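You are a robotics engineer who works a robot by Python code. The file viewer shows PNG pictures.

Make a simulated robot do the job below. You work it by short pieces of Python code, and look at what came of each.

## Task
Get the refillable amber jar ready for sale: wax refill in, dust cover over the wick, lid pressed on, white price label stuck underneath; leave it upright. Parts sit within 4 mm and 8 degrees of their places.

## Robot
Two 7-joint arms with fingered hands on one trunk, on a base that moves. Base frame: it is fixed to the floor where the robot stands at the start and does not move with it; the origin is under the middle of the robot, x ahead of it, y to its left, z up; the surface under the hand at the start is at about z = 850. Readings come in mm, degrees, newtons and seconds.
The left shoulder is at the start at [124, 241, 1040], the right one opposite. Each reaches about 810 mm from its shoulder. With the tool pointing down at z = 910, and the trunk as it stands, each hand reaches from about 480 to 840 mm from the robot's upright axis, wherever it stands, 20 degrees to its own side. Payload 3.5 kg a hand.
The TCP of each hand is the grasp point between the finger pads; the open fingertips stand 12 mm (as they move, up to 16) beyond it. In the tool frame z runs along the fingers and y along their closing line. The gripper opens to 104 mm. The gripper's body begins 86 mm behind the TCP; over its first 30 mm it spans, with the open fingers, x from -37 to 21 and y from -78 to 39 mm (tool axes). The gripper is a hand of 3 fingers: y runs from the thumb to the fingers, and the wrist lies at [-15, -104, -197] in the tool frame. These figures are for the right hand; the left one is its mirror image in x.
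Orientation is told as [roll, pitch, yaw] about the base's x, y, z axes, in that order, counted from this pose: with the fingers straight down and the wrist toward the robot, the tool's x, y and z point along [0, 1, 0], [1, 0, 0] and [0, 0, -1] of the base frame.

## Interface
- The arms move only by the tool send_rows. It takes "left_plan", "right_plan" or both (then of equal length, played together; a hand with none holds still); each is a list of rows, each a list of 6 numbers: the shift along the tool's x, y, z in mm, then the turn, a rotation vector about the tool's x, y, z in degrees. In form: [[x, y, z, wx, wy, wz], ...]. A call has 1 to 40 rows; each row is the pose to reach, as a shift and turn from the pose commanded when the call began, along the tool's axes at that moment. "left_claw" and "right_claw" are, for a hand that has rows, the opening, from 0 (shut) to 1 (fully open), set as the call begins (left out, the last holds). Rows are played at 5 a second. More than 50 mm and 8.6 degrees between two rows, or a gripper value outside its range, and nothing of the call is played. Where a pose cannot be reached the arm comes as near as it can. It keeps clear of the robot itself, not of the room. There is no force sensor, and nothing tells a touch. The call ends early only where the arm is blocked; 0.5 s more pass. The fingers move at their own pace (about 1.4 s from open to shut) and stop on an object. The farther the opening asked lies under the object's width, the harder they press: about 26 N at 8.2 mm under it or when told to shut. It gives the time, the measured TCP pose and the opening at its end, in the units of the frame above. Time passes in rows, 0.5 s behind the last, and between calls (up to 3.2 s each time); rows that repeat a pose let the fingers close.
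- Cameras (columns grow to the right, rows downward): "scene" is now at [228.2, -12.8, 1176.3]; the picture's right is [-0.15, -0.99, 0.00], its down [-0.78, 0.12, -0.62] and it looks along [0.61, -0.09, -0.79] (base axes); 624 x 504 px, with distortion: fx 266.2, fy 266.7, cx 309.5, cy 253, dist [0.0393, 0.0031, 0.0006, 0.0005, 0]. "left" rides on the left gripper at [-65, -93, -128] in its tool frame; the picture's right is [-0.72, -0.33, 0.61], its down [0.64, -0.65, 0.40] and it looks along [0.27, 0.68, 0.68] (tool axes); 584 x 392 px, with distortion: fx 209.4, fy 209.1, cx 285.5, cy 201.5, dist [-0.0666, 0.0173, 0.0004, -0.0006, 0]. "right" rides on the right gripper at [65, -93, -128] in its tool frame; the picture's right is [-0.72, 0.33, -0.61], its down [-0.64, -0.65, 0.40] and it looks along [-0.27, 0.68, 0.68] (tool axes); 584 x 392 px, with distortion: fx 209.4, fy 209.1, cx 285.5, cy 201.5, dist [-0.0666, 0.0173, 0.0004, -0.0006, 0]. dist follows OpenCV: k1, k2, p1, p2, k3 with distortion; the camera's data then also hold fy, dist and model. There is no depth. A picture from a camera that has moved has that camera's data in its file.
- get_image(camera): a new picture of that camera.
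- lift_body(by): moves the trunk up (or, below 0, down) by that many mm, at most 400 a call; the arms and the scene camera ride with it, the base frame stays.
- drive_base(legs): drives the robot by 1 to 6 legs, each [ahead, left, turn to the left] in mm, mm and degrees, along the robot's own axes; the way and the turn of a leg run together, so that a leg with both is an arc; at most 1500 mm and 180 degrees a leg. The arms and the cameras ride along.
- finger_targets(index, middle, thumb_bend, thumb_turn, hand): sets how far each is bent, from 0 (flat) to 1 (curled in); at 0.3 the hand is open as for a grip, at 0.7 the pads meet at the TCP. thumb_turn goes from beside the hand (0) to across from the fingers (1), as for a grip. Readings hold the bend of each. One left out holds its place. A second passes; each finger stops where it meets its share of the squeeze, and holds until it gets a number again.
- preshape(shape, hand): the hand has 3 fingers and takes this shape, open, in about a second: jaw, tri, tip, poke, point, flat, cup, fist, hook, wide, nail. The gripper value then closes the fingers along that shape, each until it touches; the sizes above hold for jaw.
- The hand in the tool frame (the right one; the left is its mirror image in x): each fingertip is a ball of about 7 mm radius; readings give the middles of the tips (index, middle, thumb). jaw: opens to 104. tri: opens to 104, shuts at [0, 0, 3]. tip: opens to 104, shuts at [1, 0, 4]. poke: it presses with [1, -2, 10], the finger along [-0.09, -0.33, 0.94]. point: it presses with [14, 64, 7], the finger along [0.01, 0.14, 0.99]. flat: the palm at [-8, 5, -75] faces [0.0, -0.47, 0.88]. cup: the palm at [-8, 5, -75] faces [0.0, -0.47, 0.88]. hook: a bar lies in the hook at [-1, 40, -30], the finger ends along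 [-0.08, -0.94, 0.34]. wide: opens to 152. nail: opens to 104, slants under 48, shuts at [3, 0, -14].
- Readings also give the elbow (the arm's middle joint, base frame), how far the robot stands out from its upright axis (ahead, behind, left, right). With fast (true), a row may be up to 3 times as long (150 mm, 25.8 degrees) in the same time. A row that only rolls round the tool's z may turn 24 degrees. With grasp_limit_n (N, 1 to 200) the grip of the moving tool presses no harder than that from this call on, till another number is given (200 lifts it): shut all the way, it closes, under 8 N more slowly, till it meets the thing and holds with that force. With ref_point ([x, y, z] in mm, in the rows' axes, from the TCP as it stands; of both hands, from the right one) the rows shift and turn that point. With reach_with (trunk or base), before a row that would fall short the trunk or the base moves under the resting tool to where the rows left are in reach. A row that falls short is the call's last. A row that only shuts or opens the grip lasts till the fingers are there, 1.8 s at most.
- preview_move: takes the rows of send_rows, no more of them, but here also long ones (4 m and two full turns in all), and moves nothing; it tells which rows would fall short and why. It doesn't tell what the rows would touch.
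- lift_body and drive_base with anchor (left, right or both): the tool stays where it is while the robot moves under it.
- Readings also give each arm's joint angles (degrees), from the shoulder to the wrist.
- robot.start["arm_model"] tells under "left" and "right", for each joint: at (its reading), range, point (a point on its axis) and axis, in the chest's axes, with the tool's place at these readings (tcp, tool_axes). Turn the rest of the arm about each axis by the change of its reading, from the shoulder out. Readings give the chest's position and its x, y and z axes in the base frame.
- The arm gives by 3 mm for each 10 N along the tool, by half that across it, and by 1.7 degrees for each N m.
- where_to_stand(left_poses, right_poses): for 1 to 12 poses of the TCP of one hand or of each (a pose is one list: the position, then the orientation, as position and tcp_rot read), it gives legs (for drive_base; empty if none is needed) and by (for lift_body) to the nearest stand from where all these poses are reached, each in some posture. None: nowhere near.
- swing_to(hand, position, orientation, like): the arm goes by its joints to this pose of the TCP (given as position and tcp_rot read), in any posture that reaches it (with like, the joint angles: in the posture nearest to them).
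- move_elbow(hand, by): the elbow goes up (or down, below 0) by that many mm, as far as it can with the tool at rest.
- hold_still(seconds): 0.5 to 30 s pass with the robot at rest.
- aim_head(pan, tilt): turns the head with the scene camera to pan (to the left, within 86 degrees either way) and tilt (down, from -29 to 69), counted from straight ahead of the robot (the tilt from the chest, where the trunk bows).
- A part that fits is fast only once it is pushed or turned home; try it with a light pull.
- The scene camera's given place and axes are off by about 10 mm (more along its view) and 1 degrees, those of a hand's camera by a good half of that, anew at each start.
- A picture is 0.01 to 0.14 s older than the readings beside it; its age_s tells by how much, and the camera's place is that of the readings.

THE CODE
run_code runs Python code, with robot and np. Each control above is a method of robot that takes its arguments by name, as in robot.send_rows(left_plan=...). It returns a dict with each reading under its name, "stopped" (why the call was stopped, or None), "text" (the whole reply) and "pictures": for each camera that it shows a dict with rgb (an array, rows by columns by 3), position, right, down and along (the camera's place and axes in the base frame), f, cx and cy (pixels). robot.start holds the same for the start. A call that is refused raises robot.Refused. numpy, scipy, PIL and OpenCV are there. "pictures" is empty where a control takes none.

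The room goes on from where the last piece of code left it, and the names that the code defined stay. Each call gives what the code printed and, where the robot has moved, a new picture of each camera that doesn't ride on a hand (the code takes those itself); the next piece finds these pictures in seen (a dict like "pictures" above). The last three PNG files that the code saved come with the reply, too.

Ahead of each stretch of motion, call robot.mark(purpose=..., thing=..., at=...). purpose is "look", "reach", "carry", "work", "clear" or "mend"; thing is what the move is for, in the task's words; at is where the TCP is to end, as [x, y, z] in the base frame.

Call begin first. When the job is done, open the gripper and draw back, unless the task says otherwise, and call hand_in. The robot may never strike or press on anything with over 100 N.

Request:
begin()

```text
The code runs in /workdir/runs/start0.
time_s: 0.0
left_position: [486.1, 180.9, 1187.6]
left_tcp_rot: [0.0, -0.1, 0.0]
left_grip_width: 104.0
left_shape: jaw
left_bend: [0.3, 0.3, 0.3, 0.97]
left_fingertips: [[-6.1, 58.5, 2.8], [11.1, 58.7, 3.7], [1.0, -58.7, 2.2]]
left_joint angles: [141.4, 36.3, -63.4, 95.7, 90.4, -115.2, 59.1]
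left_elbow: [325.7, 399.3, 1195.3]
right_position: [495.3, -263.7, 1194.8]
right_tcp_rot: [-0.1, -0.1, 0.0]
right_grip_width: 103.5
right_shape: jaw
right_bend: [0.3, 0.3, 0.3, 0.97]
right_fingertips: [[4.9, 59.1, 3.3], [-10.9, 58.7, 3.9], [-0.6, -58.8, 2.1]]
right_joint angles: [141.1, 45.8, -62.9, 92.2, 88.9, -115.2, 45.6]
right_elbow: [304.9, -436.2, 1180.9]
trunk travel left (down, up): [-140.0, 614.0]
robot x, y, heading: [3.5, -2.0, -0.1]
stands out: [572.0, 240.0, 473.0, 514.0]
chest position: [105.2, -0.7, 1046.1]
chest axes: [[0.957, 0.0, -0.29], [0.0, 1.0, 0.0], [0.29, 0.0, 0.957]]
head pan, tilt: [-8.6, 51.7]
at 0 s; pictures: scene
```

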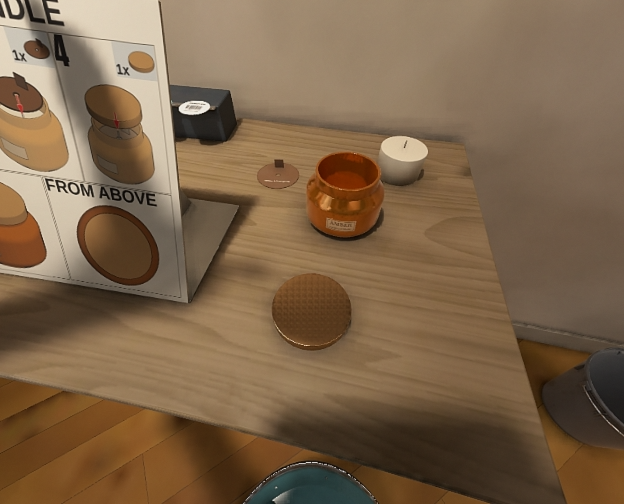

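```python
from PIL import Image
import cv2, json
def show(p,name,scale=2,crop=None):
    im=Image.fromarray(p['rgb'])
    if crop: im=im.crop(crop)
    im=im.resize((int(im.width*scale),int(im.height*scale)),Image.LANCZOS); im.save(name)
print(robot.start.keys())
for k,v in robot.start.items():
    if k not in('pictures','text'): print(k,v)
P0={}
for c in ['scene','left','right']:
    r=robot.get_image(camera=c)
    P0[c]=r['pictures'][c]
    print({k:v for k,v in P0[c].items() if k!='rgb'})
    show(P0[c],c+'.png',2)
```

```text
dict_keys(['stopped', 'text', 'time_s', 'left_position', 'left_tcp_rot', 'left_grip_width', 'left_shape', 'left_bend', 'left_fingertips', 'left_joint angles', 'left_elbow', 'right_position', 'right_tcp_rot', 'right_grip_width', 'right_shape', 'right_bend', 'right_fingertips', 'right_joint angles', 'right_elbow', 'trunk travel left (down, up)', 'robot x, y, heading', 'stands out', 'chest position', 'chest axes', 'head pan, tilt', 'pictures', 'arm_model'])
stopped None
time_s 0.0
left_position [486.1, 180.9, 1187.6]
left_tcp_rot [0.0, -0.1, 0.0]
left_grip_width 104.0
left_shape jaw
left_bend [0.3, 0.3, 0.3, 0.97]
left_fingertips [[-6.1, 58.5, 2.8], [11.1, 58.7, 3.7], [1.0, -58.7, 2.2]]
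left_joint angles [141.4, 36.3, -63.4, 95.7, 90.4, -115.2, 59.1]
left_elbow [325.7, 399.3, 1195.3]
right_position [495.3, -263.7, 1194.8]
right_tcp_rot [-0.1, -0.1, 0.0]
right_grip_width 103.5
right_shape jaw
right_bend [0.3, 0.3, 0.3, 0.97]
right_fingertips [[4.9, 59.1, 3.3], [-10.9, 58.7, 3.9], [-0.6, -58.8, 2.1]]
right_joint angles [141.1, 45.8, -62.9, 92.2, 88.9, -115.2, 45.6]
right_elbow [304.9, -436.2, 1180.9]
trunk travel left (down, up) [-140.0, 614.0]
robot x, y, heading [3.5, -2.0, -0.1]
stands out [572.0, 240.0, 473.0, 514.0]
chest position [105.2, -0.7, 1046.1]
chest axes [[0.957, 0.0, -0.29], [0.0, 1.0, 0.0], [0.29, 0.0, 0.957]]
head pan, tilt [-8.6, 51.7]
arm_model {'left': {'at': [141.36, 36.26, -63.43, 95.69, 90.44, -115.17, 59.05], 'range': [[-66.0, 170.0], [-23.0, 147.0], [-147.0, 147.0], [2.0, 144.0], [-164.0, 164.0], [-115.0, 115.0], [-172.0, 172.0]], 'point': [[20.0, 173.5, 0.0], [20.0, 240.5, 0.0], [65.6, 294.0, 57.0], [171.3, 398.2, 209.8], [179.5, 343.9, 285.6], [166.5, 196.9, 404.3], [210.9, 196.9, 371.8]], 'axis': [[0.0, -1.0, 0.0], [-0.7811, 0.0, 0.6245], [-0.5035, -0.5915, -0.6298], [0.8638, -0.3607, -0.3518], [0.0689, 0.7763, -0.6266], [-0.5058, -0.5142, -0.6926], [-0.8076, 0.0, 0.5897]], 'slides': [False, False, False, False, False, False, False], 'tcp': [323.6, 181.8, 245.8], 'tool_axes': [[0.0, 1.0, 0.0], [0.957, 0.0, 0.2901], [0.2901, 0.0, -0.957]]}, 'right': {'at': [141.1, 45.83, -62.89, 92.15, 88.88, -115.16, 45.61], 'range': [[-66.0, 170.0], [-23.0, 147.0], [-147.0, 147.0], [2.0, 144.0], [-164.0, 164.0], [-115.0, 115.0], [-172.0, 172.0]], 'point': [[20.0, -173.5, 0.0], [20.0, -240.5, 0.0], [59.6, -305.4, 49.1], [153.3, -439.1, 186.0], [168.6, -401.4, 270.3], [174.3, -278.9, 414.6], [218.7, -278.9, 382.2]], 'axis': [[0.0, -1.0, 0.0], [0.7782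, 0.0, -0.628], [0.4376, -0.7173, 0.5422], [-0.898, -0.3175, 0.3047], [0.03, 0.6467, 0.7621], [0.4214, -0.6996, 0.5771], [0.8076, 0.0, -0.5897]], 'slides': [False, False, False, False, False, False, False], 'tcp': [331.4, -263.8, 256.1], 'tool_axes': [[0.0, 1.0, 0.0], [0.957, 0.0, 0.2901], [0.2901, 0.0, -0.957]]}}
{'position': array([ 228.2,  -12.8, 1176.3]), 'right': array([-0.1503, -0.9886,  0.    ]), 'down': array([-0.7764,  0.118 , -0.6191]), 'along': array([ 0.6121, -0.093 , -0.7853]), 'f': 266.2, 'cx': 309.5, 'cy': 253.0, 'fy': 266.7, 'dist': array([0.0393, 0.0031, 0.0006, 0.0005, 0.    ]), 'model': 'radial', 'age_s': 0.029}
{'position': array([ 390.4,  118. , 1314. ]), 'right': array([-0.3252, -0.7195, -0.6136]), 'down': array([-0.653 ,  0.6402, -0.4045]), 'along': array([ 0.6839,  0.2691, -0.6782]), 'f': 209.4, 'cx': 285.5, 'cy': 201.5, 'fy': 209.1, 'dist': array([-0.0666,  0.0173,  0.0004, -0.0006,  0.    ]), 'model': 'radial', 'age_s': 0.035}
{'position': array([ 404.9, -198.2, 1323.2]), 'right': array([ 0.3266, -0.7181,  0.6146]), 'down': array([-0.6528, -0.6417, -0.4027]), 'along': array([ 0.6835, -0.2697, -0.6783]), 'f': 209.4, 'cx': 285.5, 'cy': 201.5, 'fy': 209.1, 'dist': array([-0.0666,  0.0173,  0.0004, -0.0006,  0.    ]), 'model': 'radial', 'age_s': 0.046}
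at 0 s; pictures: scene.png, left.png, right.png
```

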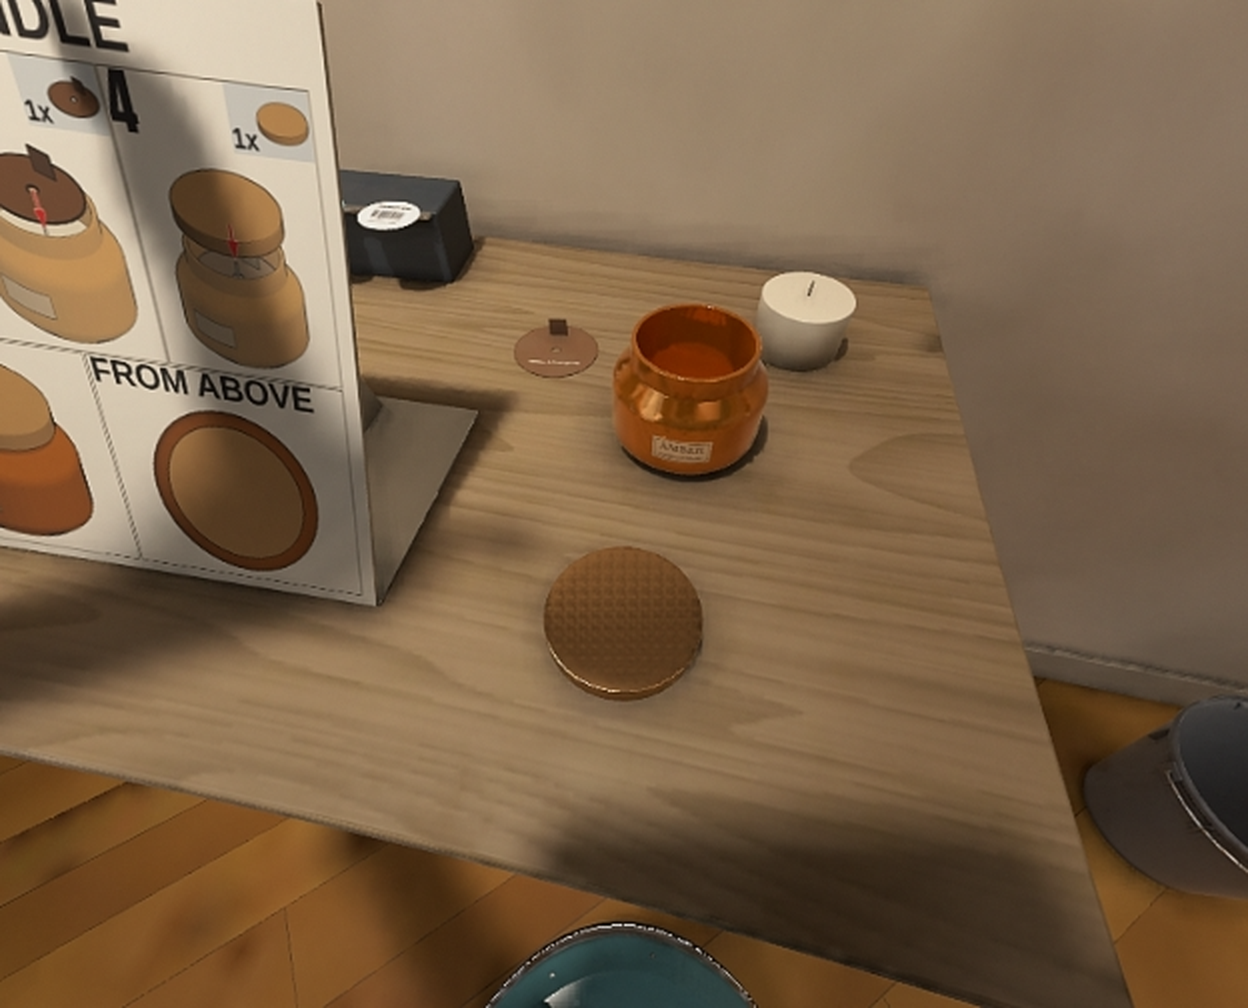

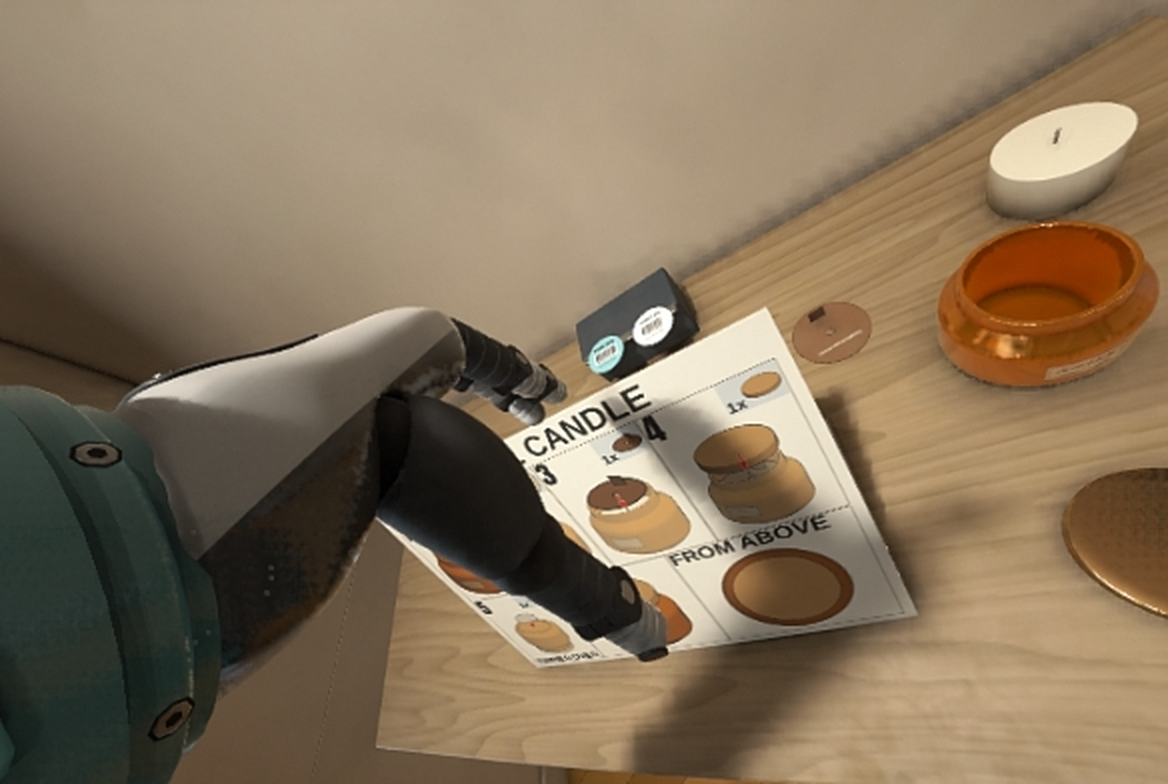

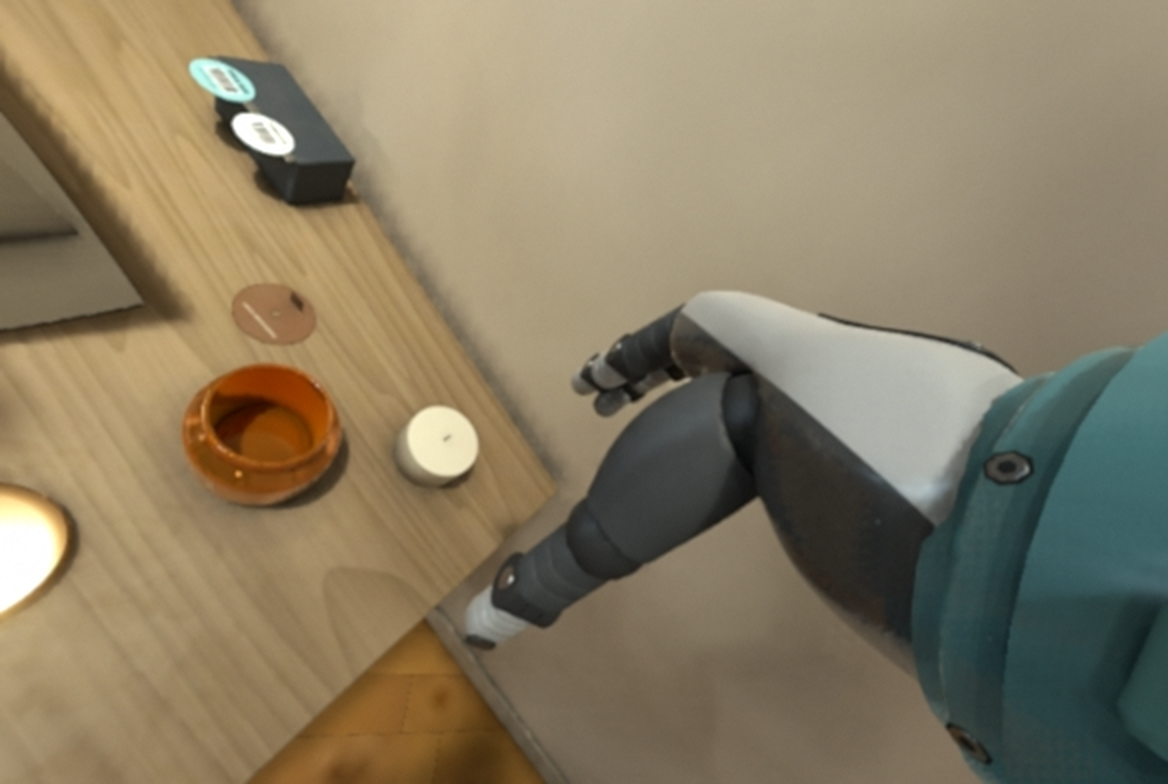

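```python
robot.mark(purpose="look",thing="instruction card",at=[495.3,-263.7,1194.8])
r=robot.aim_head(pan=32,tilt=38)
print(r['text'])
pc=robot.get_image(camera='scene')['pictures']['scene']
show(pc,'card.png',2.5)
show(P0['left'],'l_zoom.png',5,(260,110,460,220))
show(P0['right'],'r_zoom.png',5,(70,15,260,260))
```

```text
time_s: 1.5
left_position: [486.1, 181.0, 1187.6]
left_tcp_rot: [0.0, -0.1, 0.0]
left_grip_width: 104.0
left_shape: jaw
left_bend: [0.3, 0.3, 0.3, 0.97]
left_fingertips: [[-6.1, 58.5, 2.8], [11.1, 58.7, 3.7], [1.0, -58.7, 2.2]]
left_joint angles: [141.4, 36.3, -63.4, 95.7, 90.4, -115.2, 59.1]
left_elbow: [325.7, 399.3, 1195.3]
right_position: [495.3, -263.7, 1194.8]
right_tcp_rot: [-0.1, -0.1, 0.0]
right_grip_width: 103.5
right_shape: jaw
right_bend: [0.3, 0.3, 0.3, 0.97]
right_fingertips: [[4.9, 59.1, 3.3], [-10.9, 58.7, 3.9], [-0.6, -58.8, 2.1]]
right_joint angles: [141.1, 45.8, -62.9, 92.2, 88.9, -115.2, 45.6]
right_elbow: [304.9, -436.2, 1180.9]
trunk travel left (down, up): [-140.0, 614.0]
robot x, y, heading: [3.5, -2.0, -0.1]
stands out: [572.0, 240.0, 473.0, 514.0]
chest position: [105.2, -0.7, 1046.1]
chest axes: [[0.957, 0.0, -0.2901], [0.0, 1.0, 0.0], [0.2901, 0.0, 0.957]]
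head pan, tilt: [32.0, 38.1]
at 1 s; pictures: scene, card.png, l_zoom.png, r_zoom.png
```

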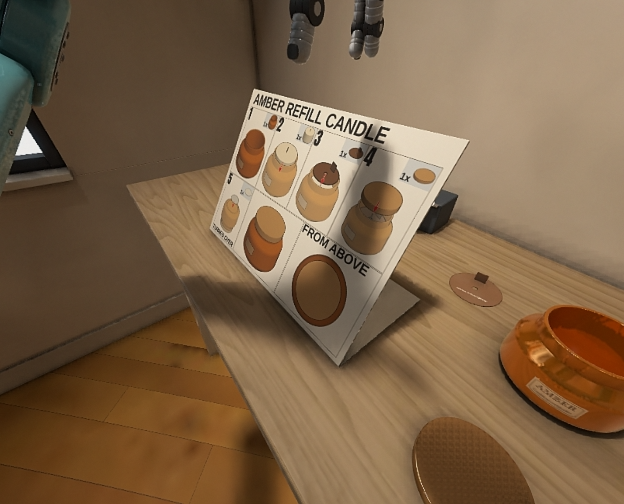

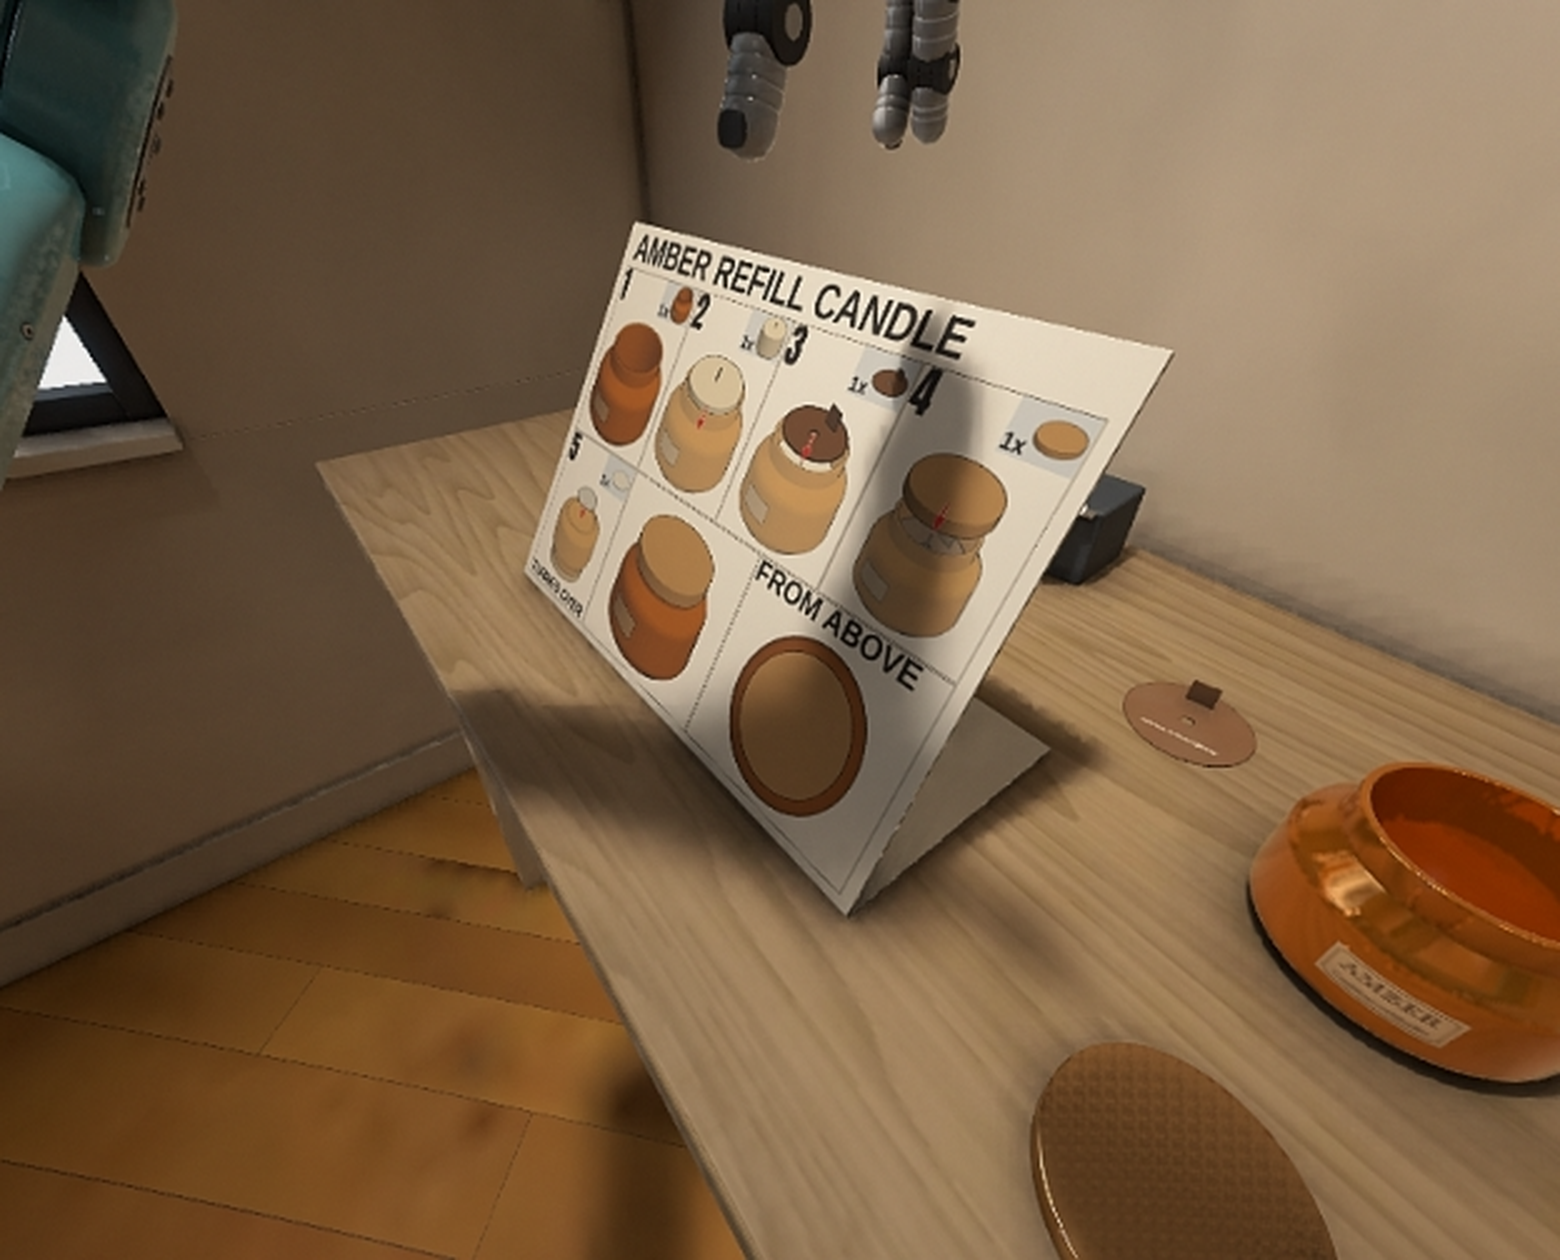

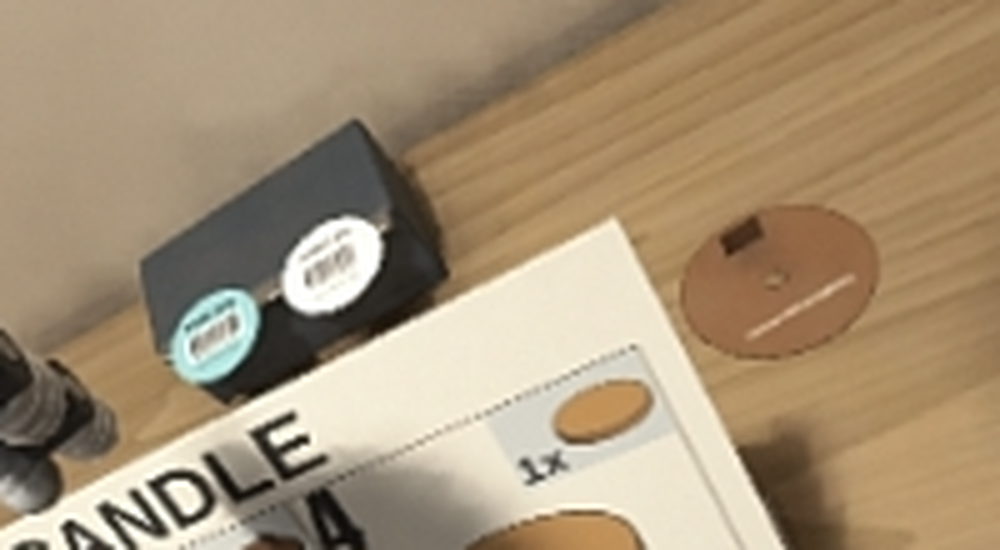

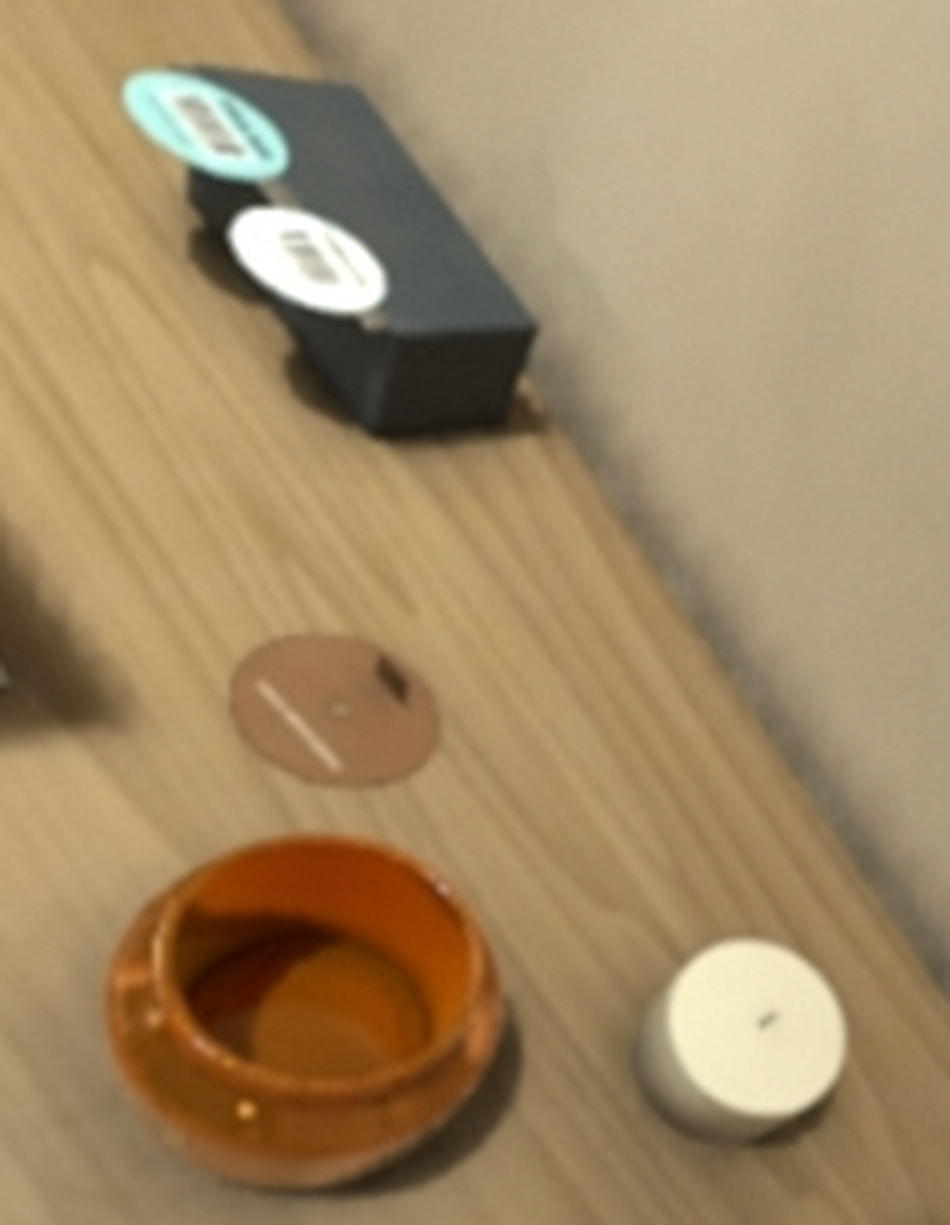

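```python
print({k:v for k,v in pc.items() if k!='rgb'})
# rectify card
src=np.float32([[636,222],[1174,350],[848,915],[524,573]])/2.5
H=cv2.getPerspectiveTransform(src,np.float32([[0,0],[1400,0],[1400,900],[0,900]]))
Image.fromarray(cv2.warpPerspective(pc['rgb'],H,(1400,900),flags=cv2.INTER_CUBIC)).save('card.png')
src=np.float32([[1,1],[1,1],[1,1],[1,1]])
show(P0['left'],'l_zoom.png',7,(200,220,340,340))
show(P0['scene'],'s_zoom.png',5,(160,70,450,260))
```

```text
{'position': array([ 227.7,   52. , 1198.3]), 'right': array([ 0.5304, -0.8478,  0.    ]), 'down': array([-0.5226, -0.3269, -0.7874]), 'along': array([ 0.6676,  0.4176, -0.6164]), 'f': 266.2, 'cx': 309.5, 'cy': 253.0, 'fy': 266.7, 'dist': array([0.0393, 0.0031, 0.0006, 0.0005, 0.    ]), 'model': 'radial', 'age_s': 0.033}
at 1 s; pictures: card.png, l_zoom.png, s_zoom.png
```

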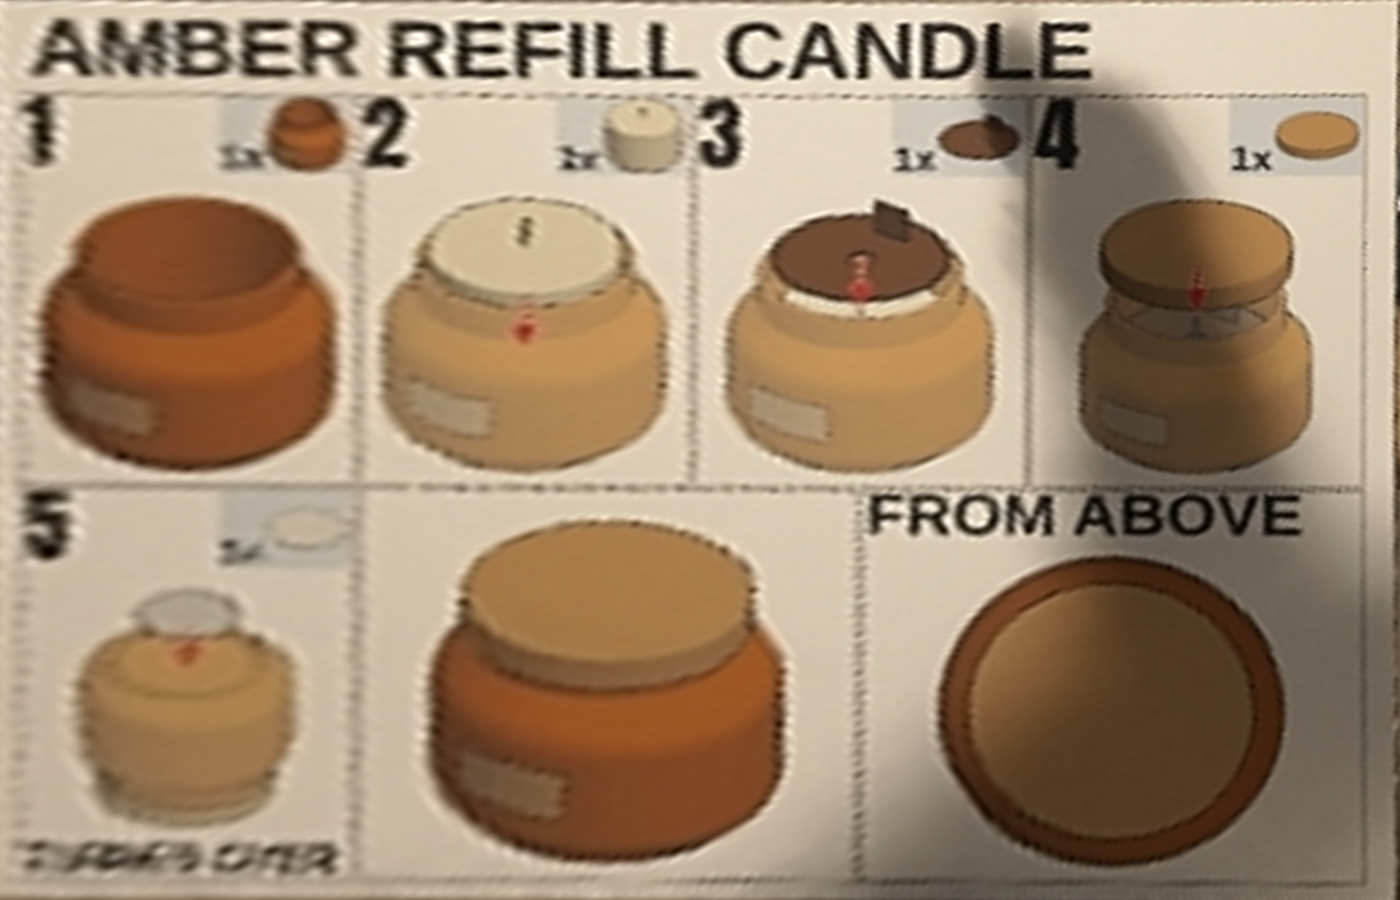

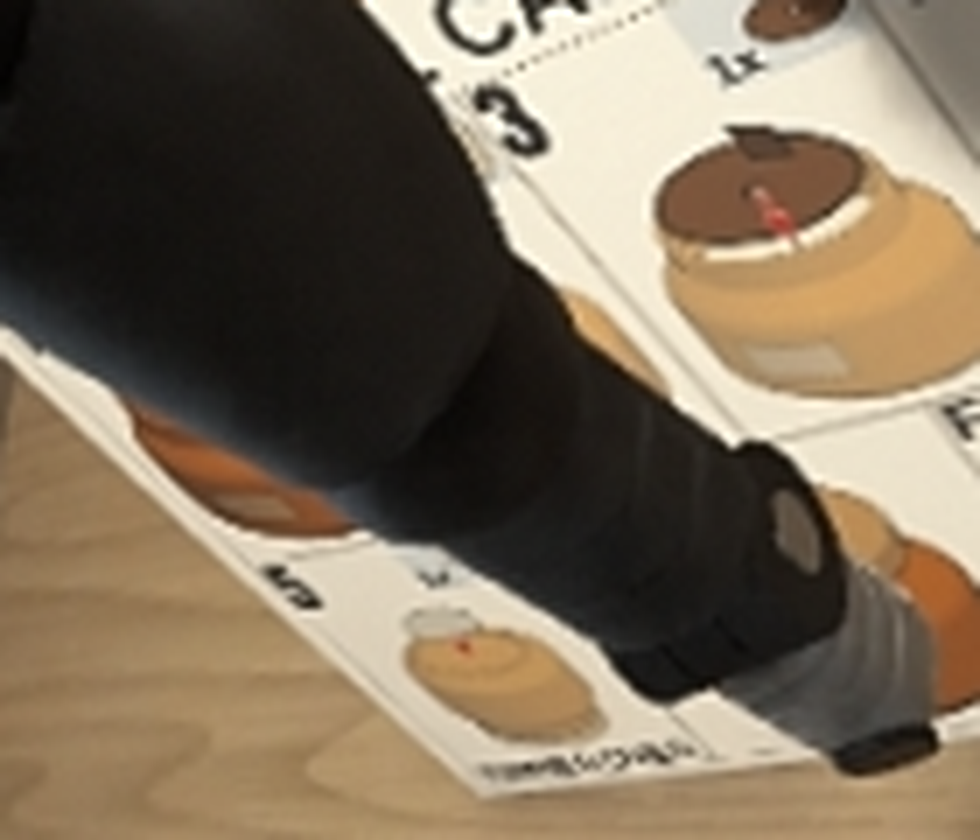

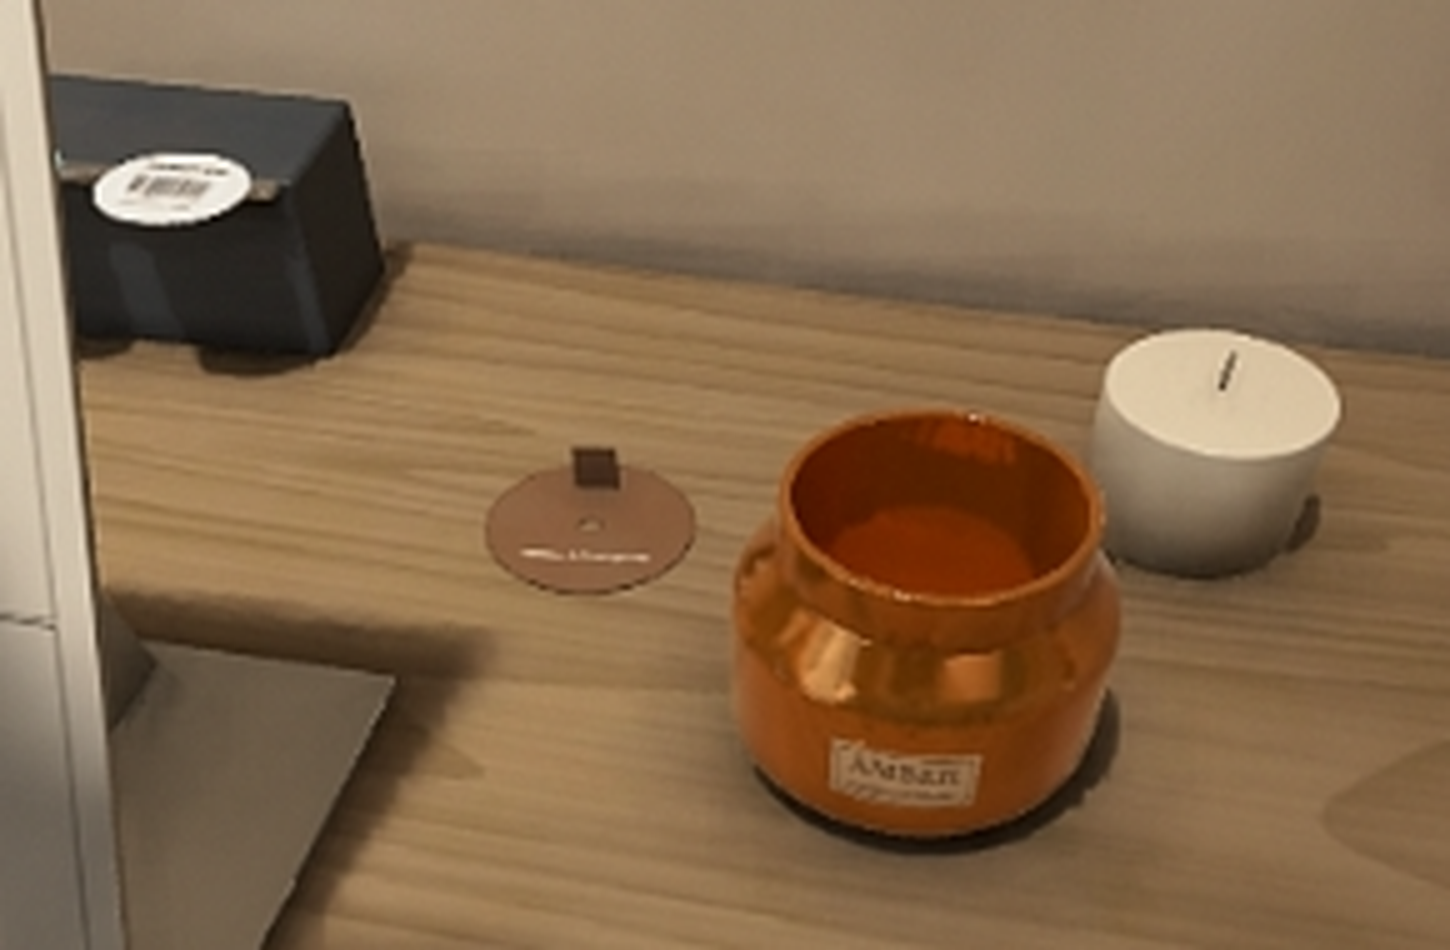

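```python
from scipy.spatial.transform import Rotation as Rot
from scipy.optimize import least_squares
def K(p): return np.array([[p['f'],0,p['cx']],[0,p['fy'],p['cy']],[0,0,1.]])
def Rc(p): 
    R=np.array([p['right'],p['down'],p['along']]); u,s,vt=np.linalg.svd(R); return u@vt
def proj(p,X):
    X=np.atleast_2d(np.array(X,float)); c=(X-p['position'])@Rc(p).T
    x=c[:,0]/c[:,2];y=c[:,1]/c[:,2];k1,k2,p1,p2,k3=p['dist'];r2=x*x+y*y
    f=1+k1*r2+k2*r2**2+k3*r2**3
    xd=x*f+2*p1*x*y+p2*(r2+2*x*x); yd=y*f+p1*(r2+2*y*y)+2*p2*x*y
    return np.c_[p['f']*xd+p['cx'],p['fy']*yd+p['cy']]
def ray(p,uv):
    uv=np.atleast_2d(np.array(uv,float))
    n=cv2.undistortPointsIter(uv.reshape(-1,1,2),K(p),np.array(p['dist']),None,None,(3,100,1e-9)).reshape(-1,2)
    d=np.c_[n,np.ones(len(n))]@Rc(p); return d/np.linalg.norm(d,axis=1)[:,None]
def onz(p,uv,z):
    d=ray(p,uv); t=(z-p['position'][2])/d[:,2]; return p['position']+d*t[:,None]
def tri(obs):
    A=np.zeros((3,3));b=np.zeros(3)
    for p,uv in obs:
        d=ray(p,uv)[0];M=np.eye(3)-np.outer(d,d);A+=M;b+=M@p['position']
    X=np.linalg.solve(A,b)
    return X,[np.round(proj(p,X)[0]-uv,1) for p,uv in obs]
def px(x,y,scale,crop=(0,0)): return np.array([(x+0.5)/scale-0.5+crop[0],(y+0.5)/scale-0.5+crop[1]])
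S0,S1,L0,R0=P0['scene'],pc,P0['left'],P0['right']
s=lambda x,y:px(x,y,5,(160,70)); rr=lambda x,y:px(x,y,5,(70,15)); ll=lambda x,y:px(x,y,5,(260,110))
F={
'hole':[(S0,s(591,525)),(S1,px(1189,720,2.5)),(L0,ll(777,280)),(R0,rr(339,707))],
'white':[(S0,s(172,188)),(L0,ll(333,264)),(R0,rr(308,260))],
'teal':[(L0,ll(215,335)),(R0,rr(206,125))],
'wickbase':[(S0,s(1223,390)),(L0,px(1055,143,2)),(R0,rr(759,1028))],
'wicktop':[(S0,s(1235,352)),(L0,px(1059,128,2)),(R0,rr(777,1013))],
'blk_top_far_r':[(S0,s(347,100)),(S1,px(1146,488,2.5)),(L0,ll(357,118)),(R0,rr(537,326))],
'blk_bot_near_r':[(S0,s(330,356)),(S1,px(1078,585,2.5)),(R0,rr(378,434))],
'cardfoot':[(S0,s(394,677)),(S1,px(1050,748,2.5)),(R0,px(144,305,2))],
'card_br':[(S0,px(377,604,2)),(S1,px(848,915,2.5)),(L0,px(917,615,2))],
'card_tr':[(S1,px(1174,350,2.5)),(L0,px(765,306,2))],
'card_bl':[(S1,px(524,573,2.5)),(L0,px(536,667,2))],
'table_fr':[(S0,px(929,285,2)),(R0,px(557,488,2)),(L0,px(1158,14,2))],
'table_nl':[(S1,px(316,463,2.5)),(L0,px(377,747,2))],
}
for k,o in F.items():
    X,e=tri(o); print(k,X.round(1),e)
print(onz(S0,px(623,618,2),865),onz(S0,[[0,376],[500,492],[561,500]],850))
```

```text
hole [664.5 -18.4 863. ] [array([0.5, 2.7]), array([ 2.5, -0.6]), array([-1.9, -1.5]), array([-2.1, -0. ])]
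white [782.3 120.1 941.3] [array([1.9, 3.2]), array([-0.9, -2.3]), array([-2.4, -1.5])]
teal [810.8 194.2 930. ] [array([-0.9, -1. ]), array([-1. ,  1.3])]
wickbase [ 640.  -245.1  914.6] [array([-0.5,  1.3]), array([-0.2, -2.4]), array([-0.9,  0.3])]
wicktop [ 641.7 -246.1  928.1] [array([-0.4,  1. ]), array([-0.9, -2.4]), array([-1.1,  0.9])]
blk_top_far_r [859.4  60.8 936.9] [array([0.6, 4.3]), array([ 2.3, -0.5]), array([-1.2, -1.9]), array([-1.9, -1.3])]
blk_bot_near_r [805.9  85.6 860.2] [array([0.4, 2.6]), array([ 1.4, -1.4]), array([-0.3, -0.9])]
cardfoot [592.8  55.8 858. ] [array([1. , 3.4]), array([ 2.2, -1. ]), array([-0.9, -2.4])]
card_br [406.3 114.4 873.1] [array([-0.9,  3. ]), array([ 3.1, -2. ]), array([-0.5,  0.7])]
card_tr [ 542.1   67.8 1122. ] [array([-1.6,  0.4]), array([ 0.7, -1.1])]
card_bl [528.8 487.7 881.8] [array([3.2, 0.7]), array([-1.5,  2.6])]
table_fr [ 712.7 -415.5  869.7] [array([-1. ,  0.2]), array([-0.8,  1.6]), array([-1.3, -2. ])]
table_nl [544.9 801.5 897.9] [array([4.9, 1.5]), array([-2.7,  4. ])]
[[381.09947079 -38.2887478  865.        ]] [[ 364.35349426  310.08314879  850.        ]
 [ 190.78431944 -177.99572191  850.        ]
 [ 180.67301791 -226.15459953  850.        ]]
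at 1 s; pictures: none, as the robot has not moved
```

```python
from PIL import ImageDraw
RB=np.array([[0,1,0],[1,0,0],[0,0,-1.]]).T
def toolR(rpy): return Rot.from_euler('xyz',rpy,degrees=True).as_matrix()@RB
def toRPY(R): return Rot.from_matrix(R@RB.T).as_euler('xyz',degrees=True)
def pose(r,h): return np.array(r[h+'_position'],float),toolR(r[h+'_tcp_rot'])
def tips(r,h):
    p,R=pose(r,h); return p+np.array(r[h+'_fingertips'])@R.T
def circ(c,r,n=(0,0,1),N=72):
    n=np.array(n,float);n/=np.linalg.norm(n);a=np.cross(n,[1,0,0] if abs(n[0])<.9 else [0,1,0]);a/=np.linalg.norm(a);b=np.cross(n,a)
    t=np.linspace(0,2*np.pi,N+1)[:,None];return np.array(c,float)+r*(np.cos(t)*a+np.sin(t)*b)
def ball(p,c,r=7): return circ(c,r,np.array(c)-p['position'])
def view(p,crop,scale,curves=(),name=None,gamma=1.0,grid=False):
    rgb=p['rgb']
    if gamma!=1: rgb=(255*(rgb/255.)**gamma).astype(np.uint8)
    im=Image.fromarray(rgb).crop(crop); im=im.resize((int(im.width*scale),int(im.height*scale)),Image.BICUBIC)
    d=ImageDraw.Draw(im); cols=['lime','red','cyan','yellow','magenta','blue','white']
    for i,c in enumerate(curves):
        uv=(proj(p,c)-crop[:2]+0.5)*scale-0.5
        if len(uv)==1:
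            x,y=uv[0]; d.line([x-5,y,x+5,y],fill=cols[i%7]); d.line([x,y-5,x,y+5],fill=cols[i%7])
        else: d.line([tuple(q) for q in uv],fill=cols[i%7],width=1)
    if name: im.save(name)
    return im
def hcat(ims,name):
    W=sum(i.width for i in ims);Hh=max(i.height for i in ims);o=Image.new('RGB',(W,Hh));x=0
    for i in ims:o.paste(i,(x,0));x+=i.width
    o.save(name)
st=robot.start
view(L0,(230,160,350,345),6,[ball(L0,t) for t in tips(st,'left')],'a.png',0.7)
view(R0,(220,160,340,345),6,[ball(R0,t) for t in tips(st,'right')],'b.png',0.7)
view(S1,(270,0,400,80),9,[ball(S1,t) for t in tips(st,'left')],'c.png',0.7)
for h,p in(('left',L0),('right',R0)):
    t,R=pose(st,h); print((p['position']-t)@R, Rc(p)@R)
```

```text
[ -62.9         -95.47924474 -126.56683541] [[-0.71951641 -0.3263437   0.61302197]
 [ 0.64020948 -0.6537613   0.40339557]
 [ 0.26912444  0.68271221  0.67932031]]
[  65.27552504  -90.17576215 -128.67170532] [[-0.71911108  0.3276873  -0.61278078]
 [-0.64092787 -0.65349758  0.40268148]
 [-0.26849716  0.682321    0.67996127]]
at 1 s; pictures: a.png, b.png, c.png
```

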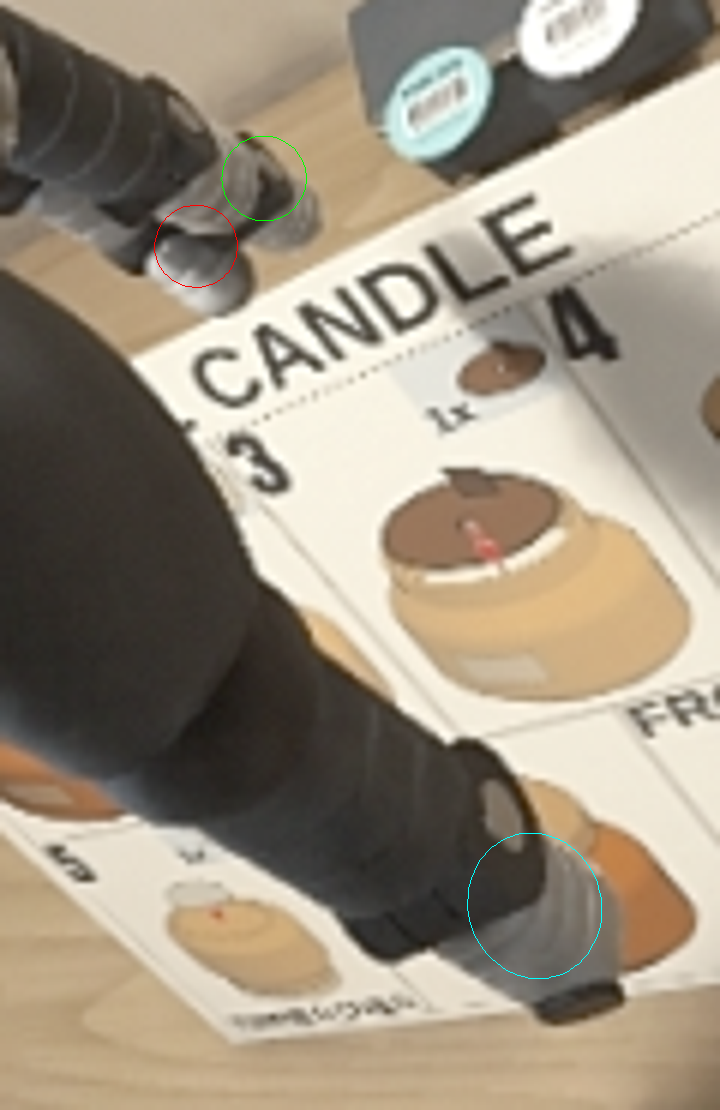

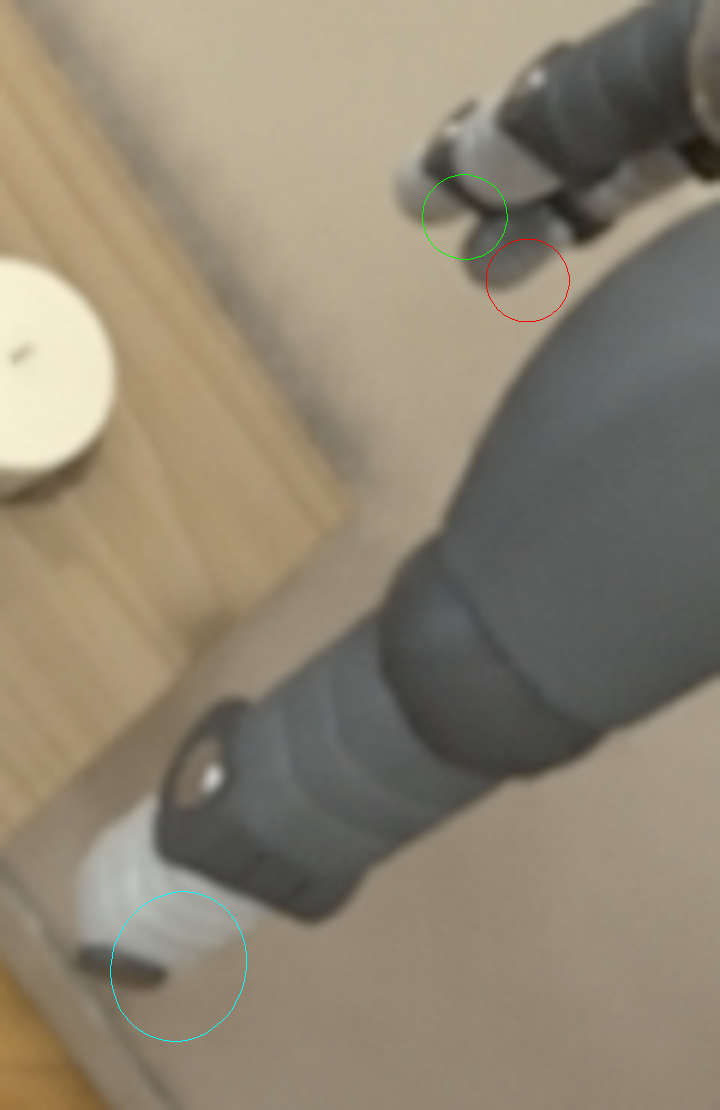

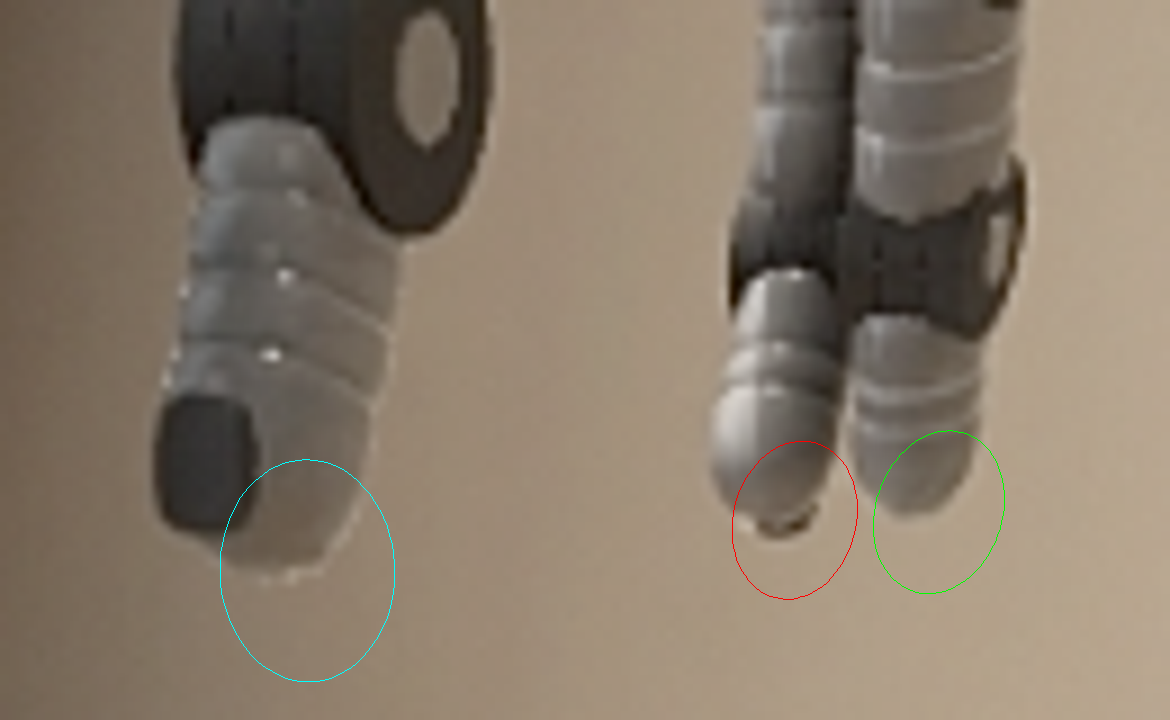

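```python
view(S0,(295,125,440,245),10,name='a.png',gamma=0.8)
view(R0,(80,130,250,260),9,name='b.png',gamma=0.9)
view(L0,(385,40,584,200),7.5,name='c.png',gamma=0.9)
```

```text
at 1 s; pictures: a.png, b.png, c.png
```

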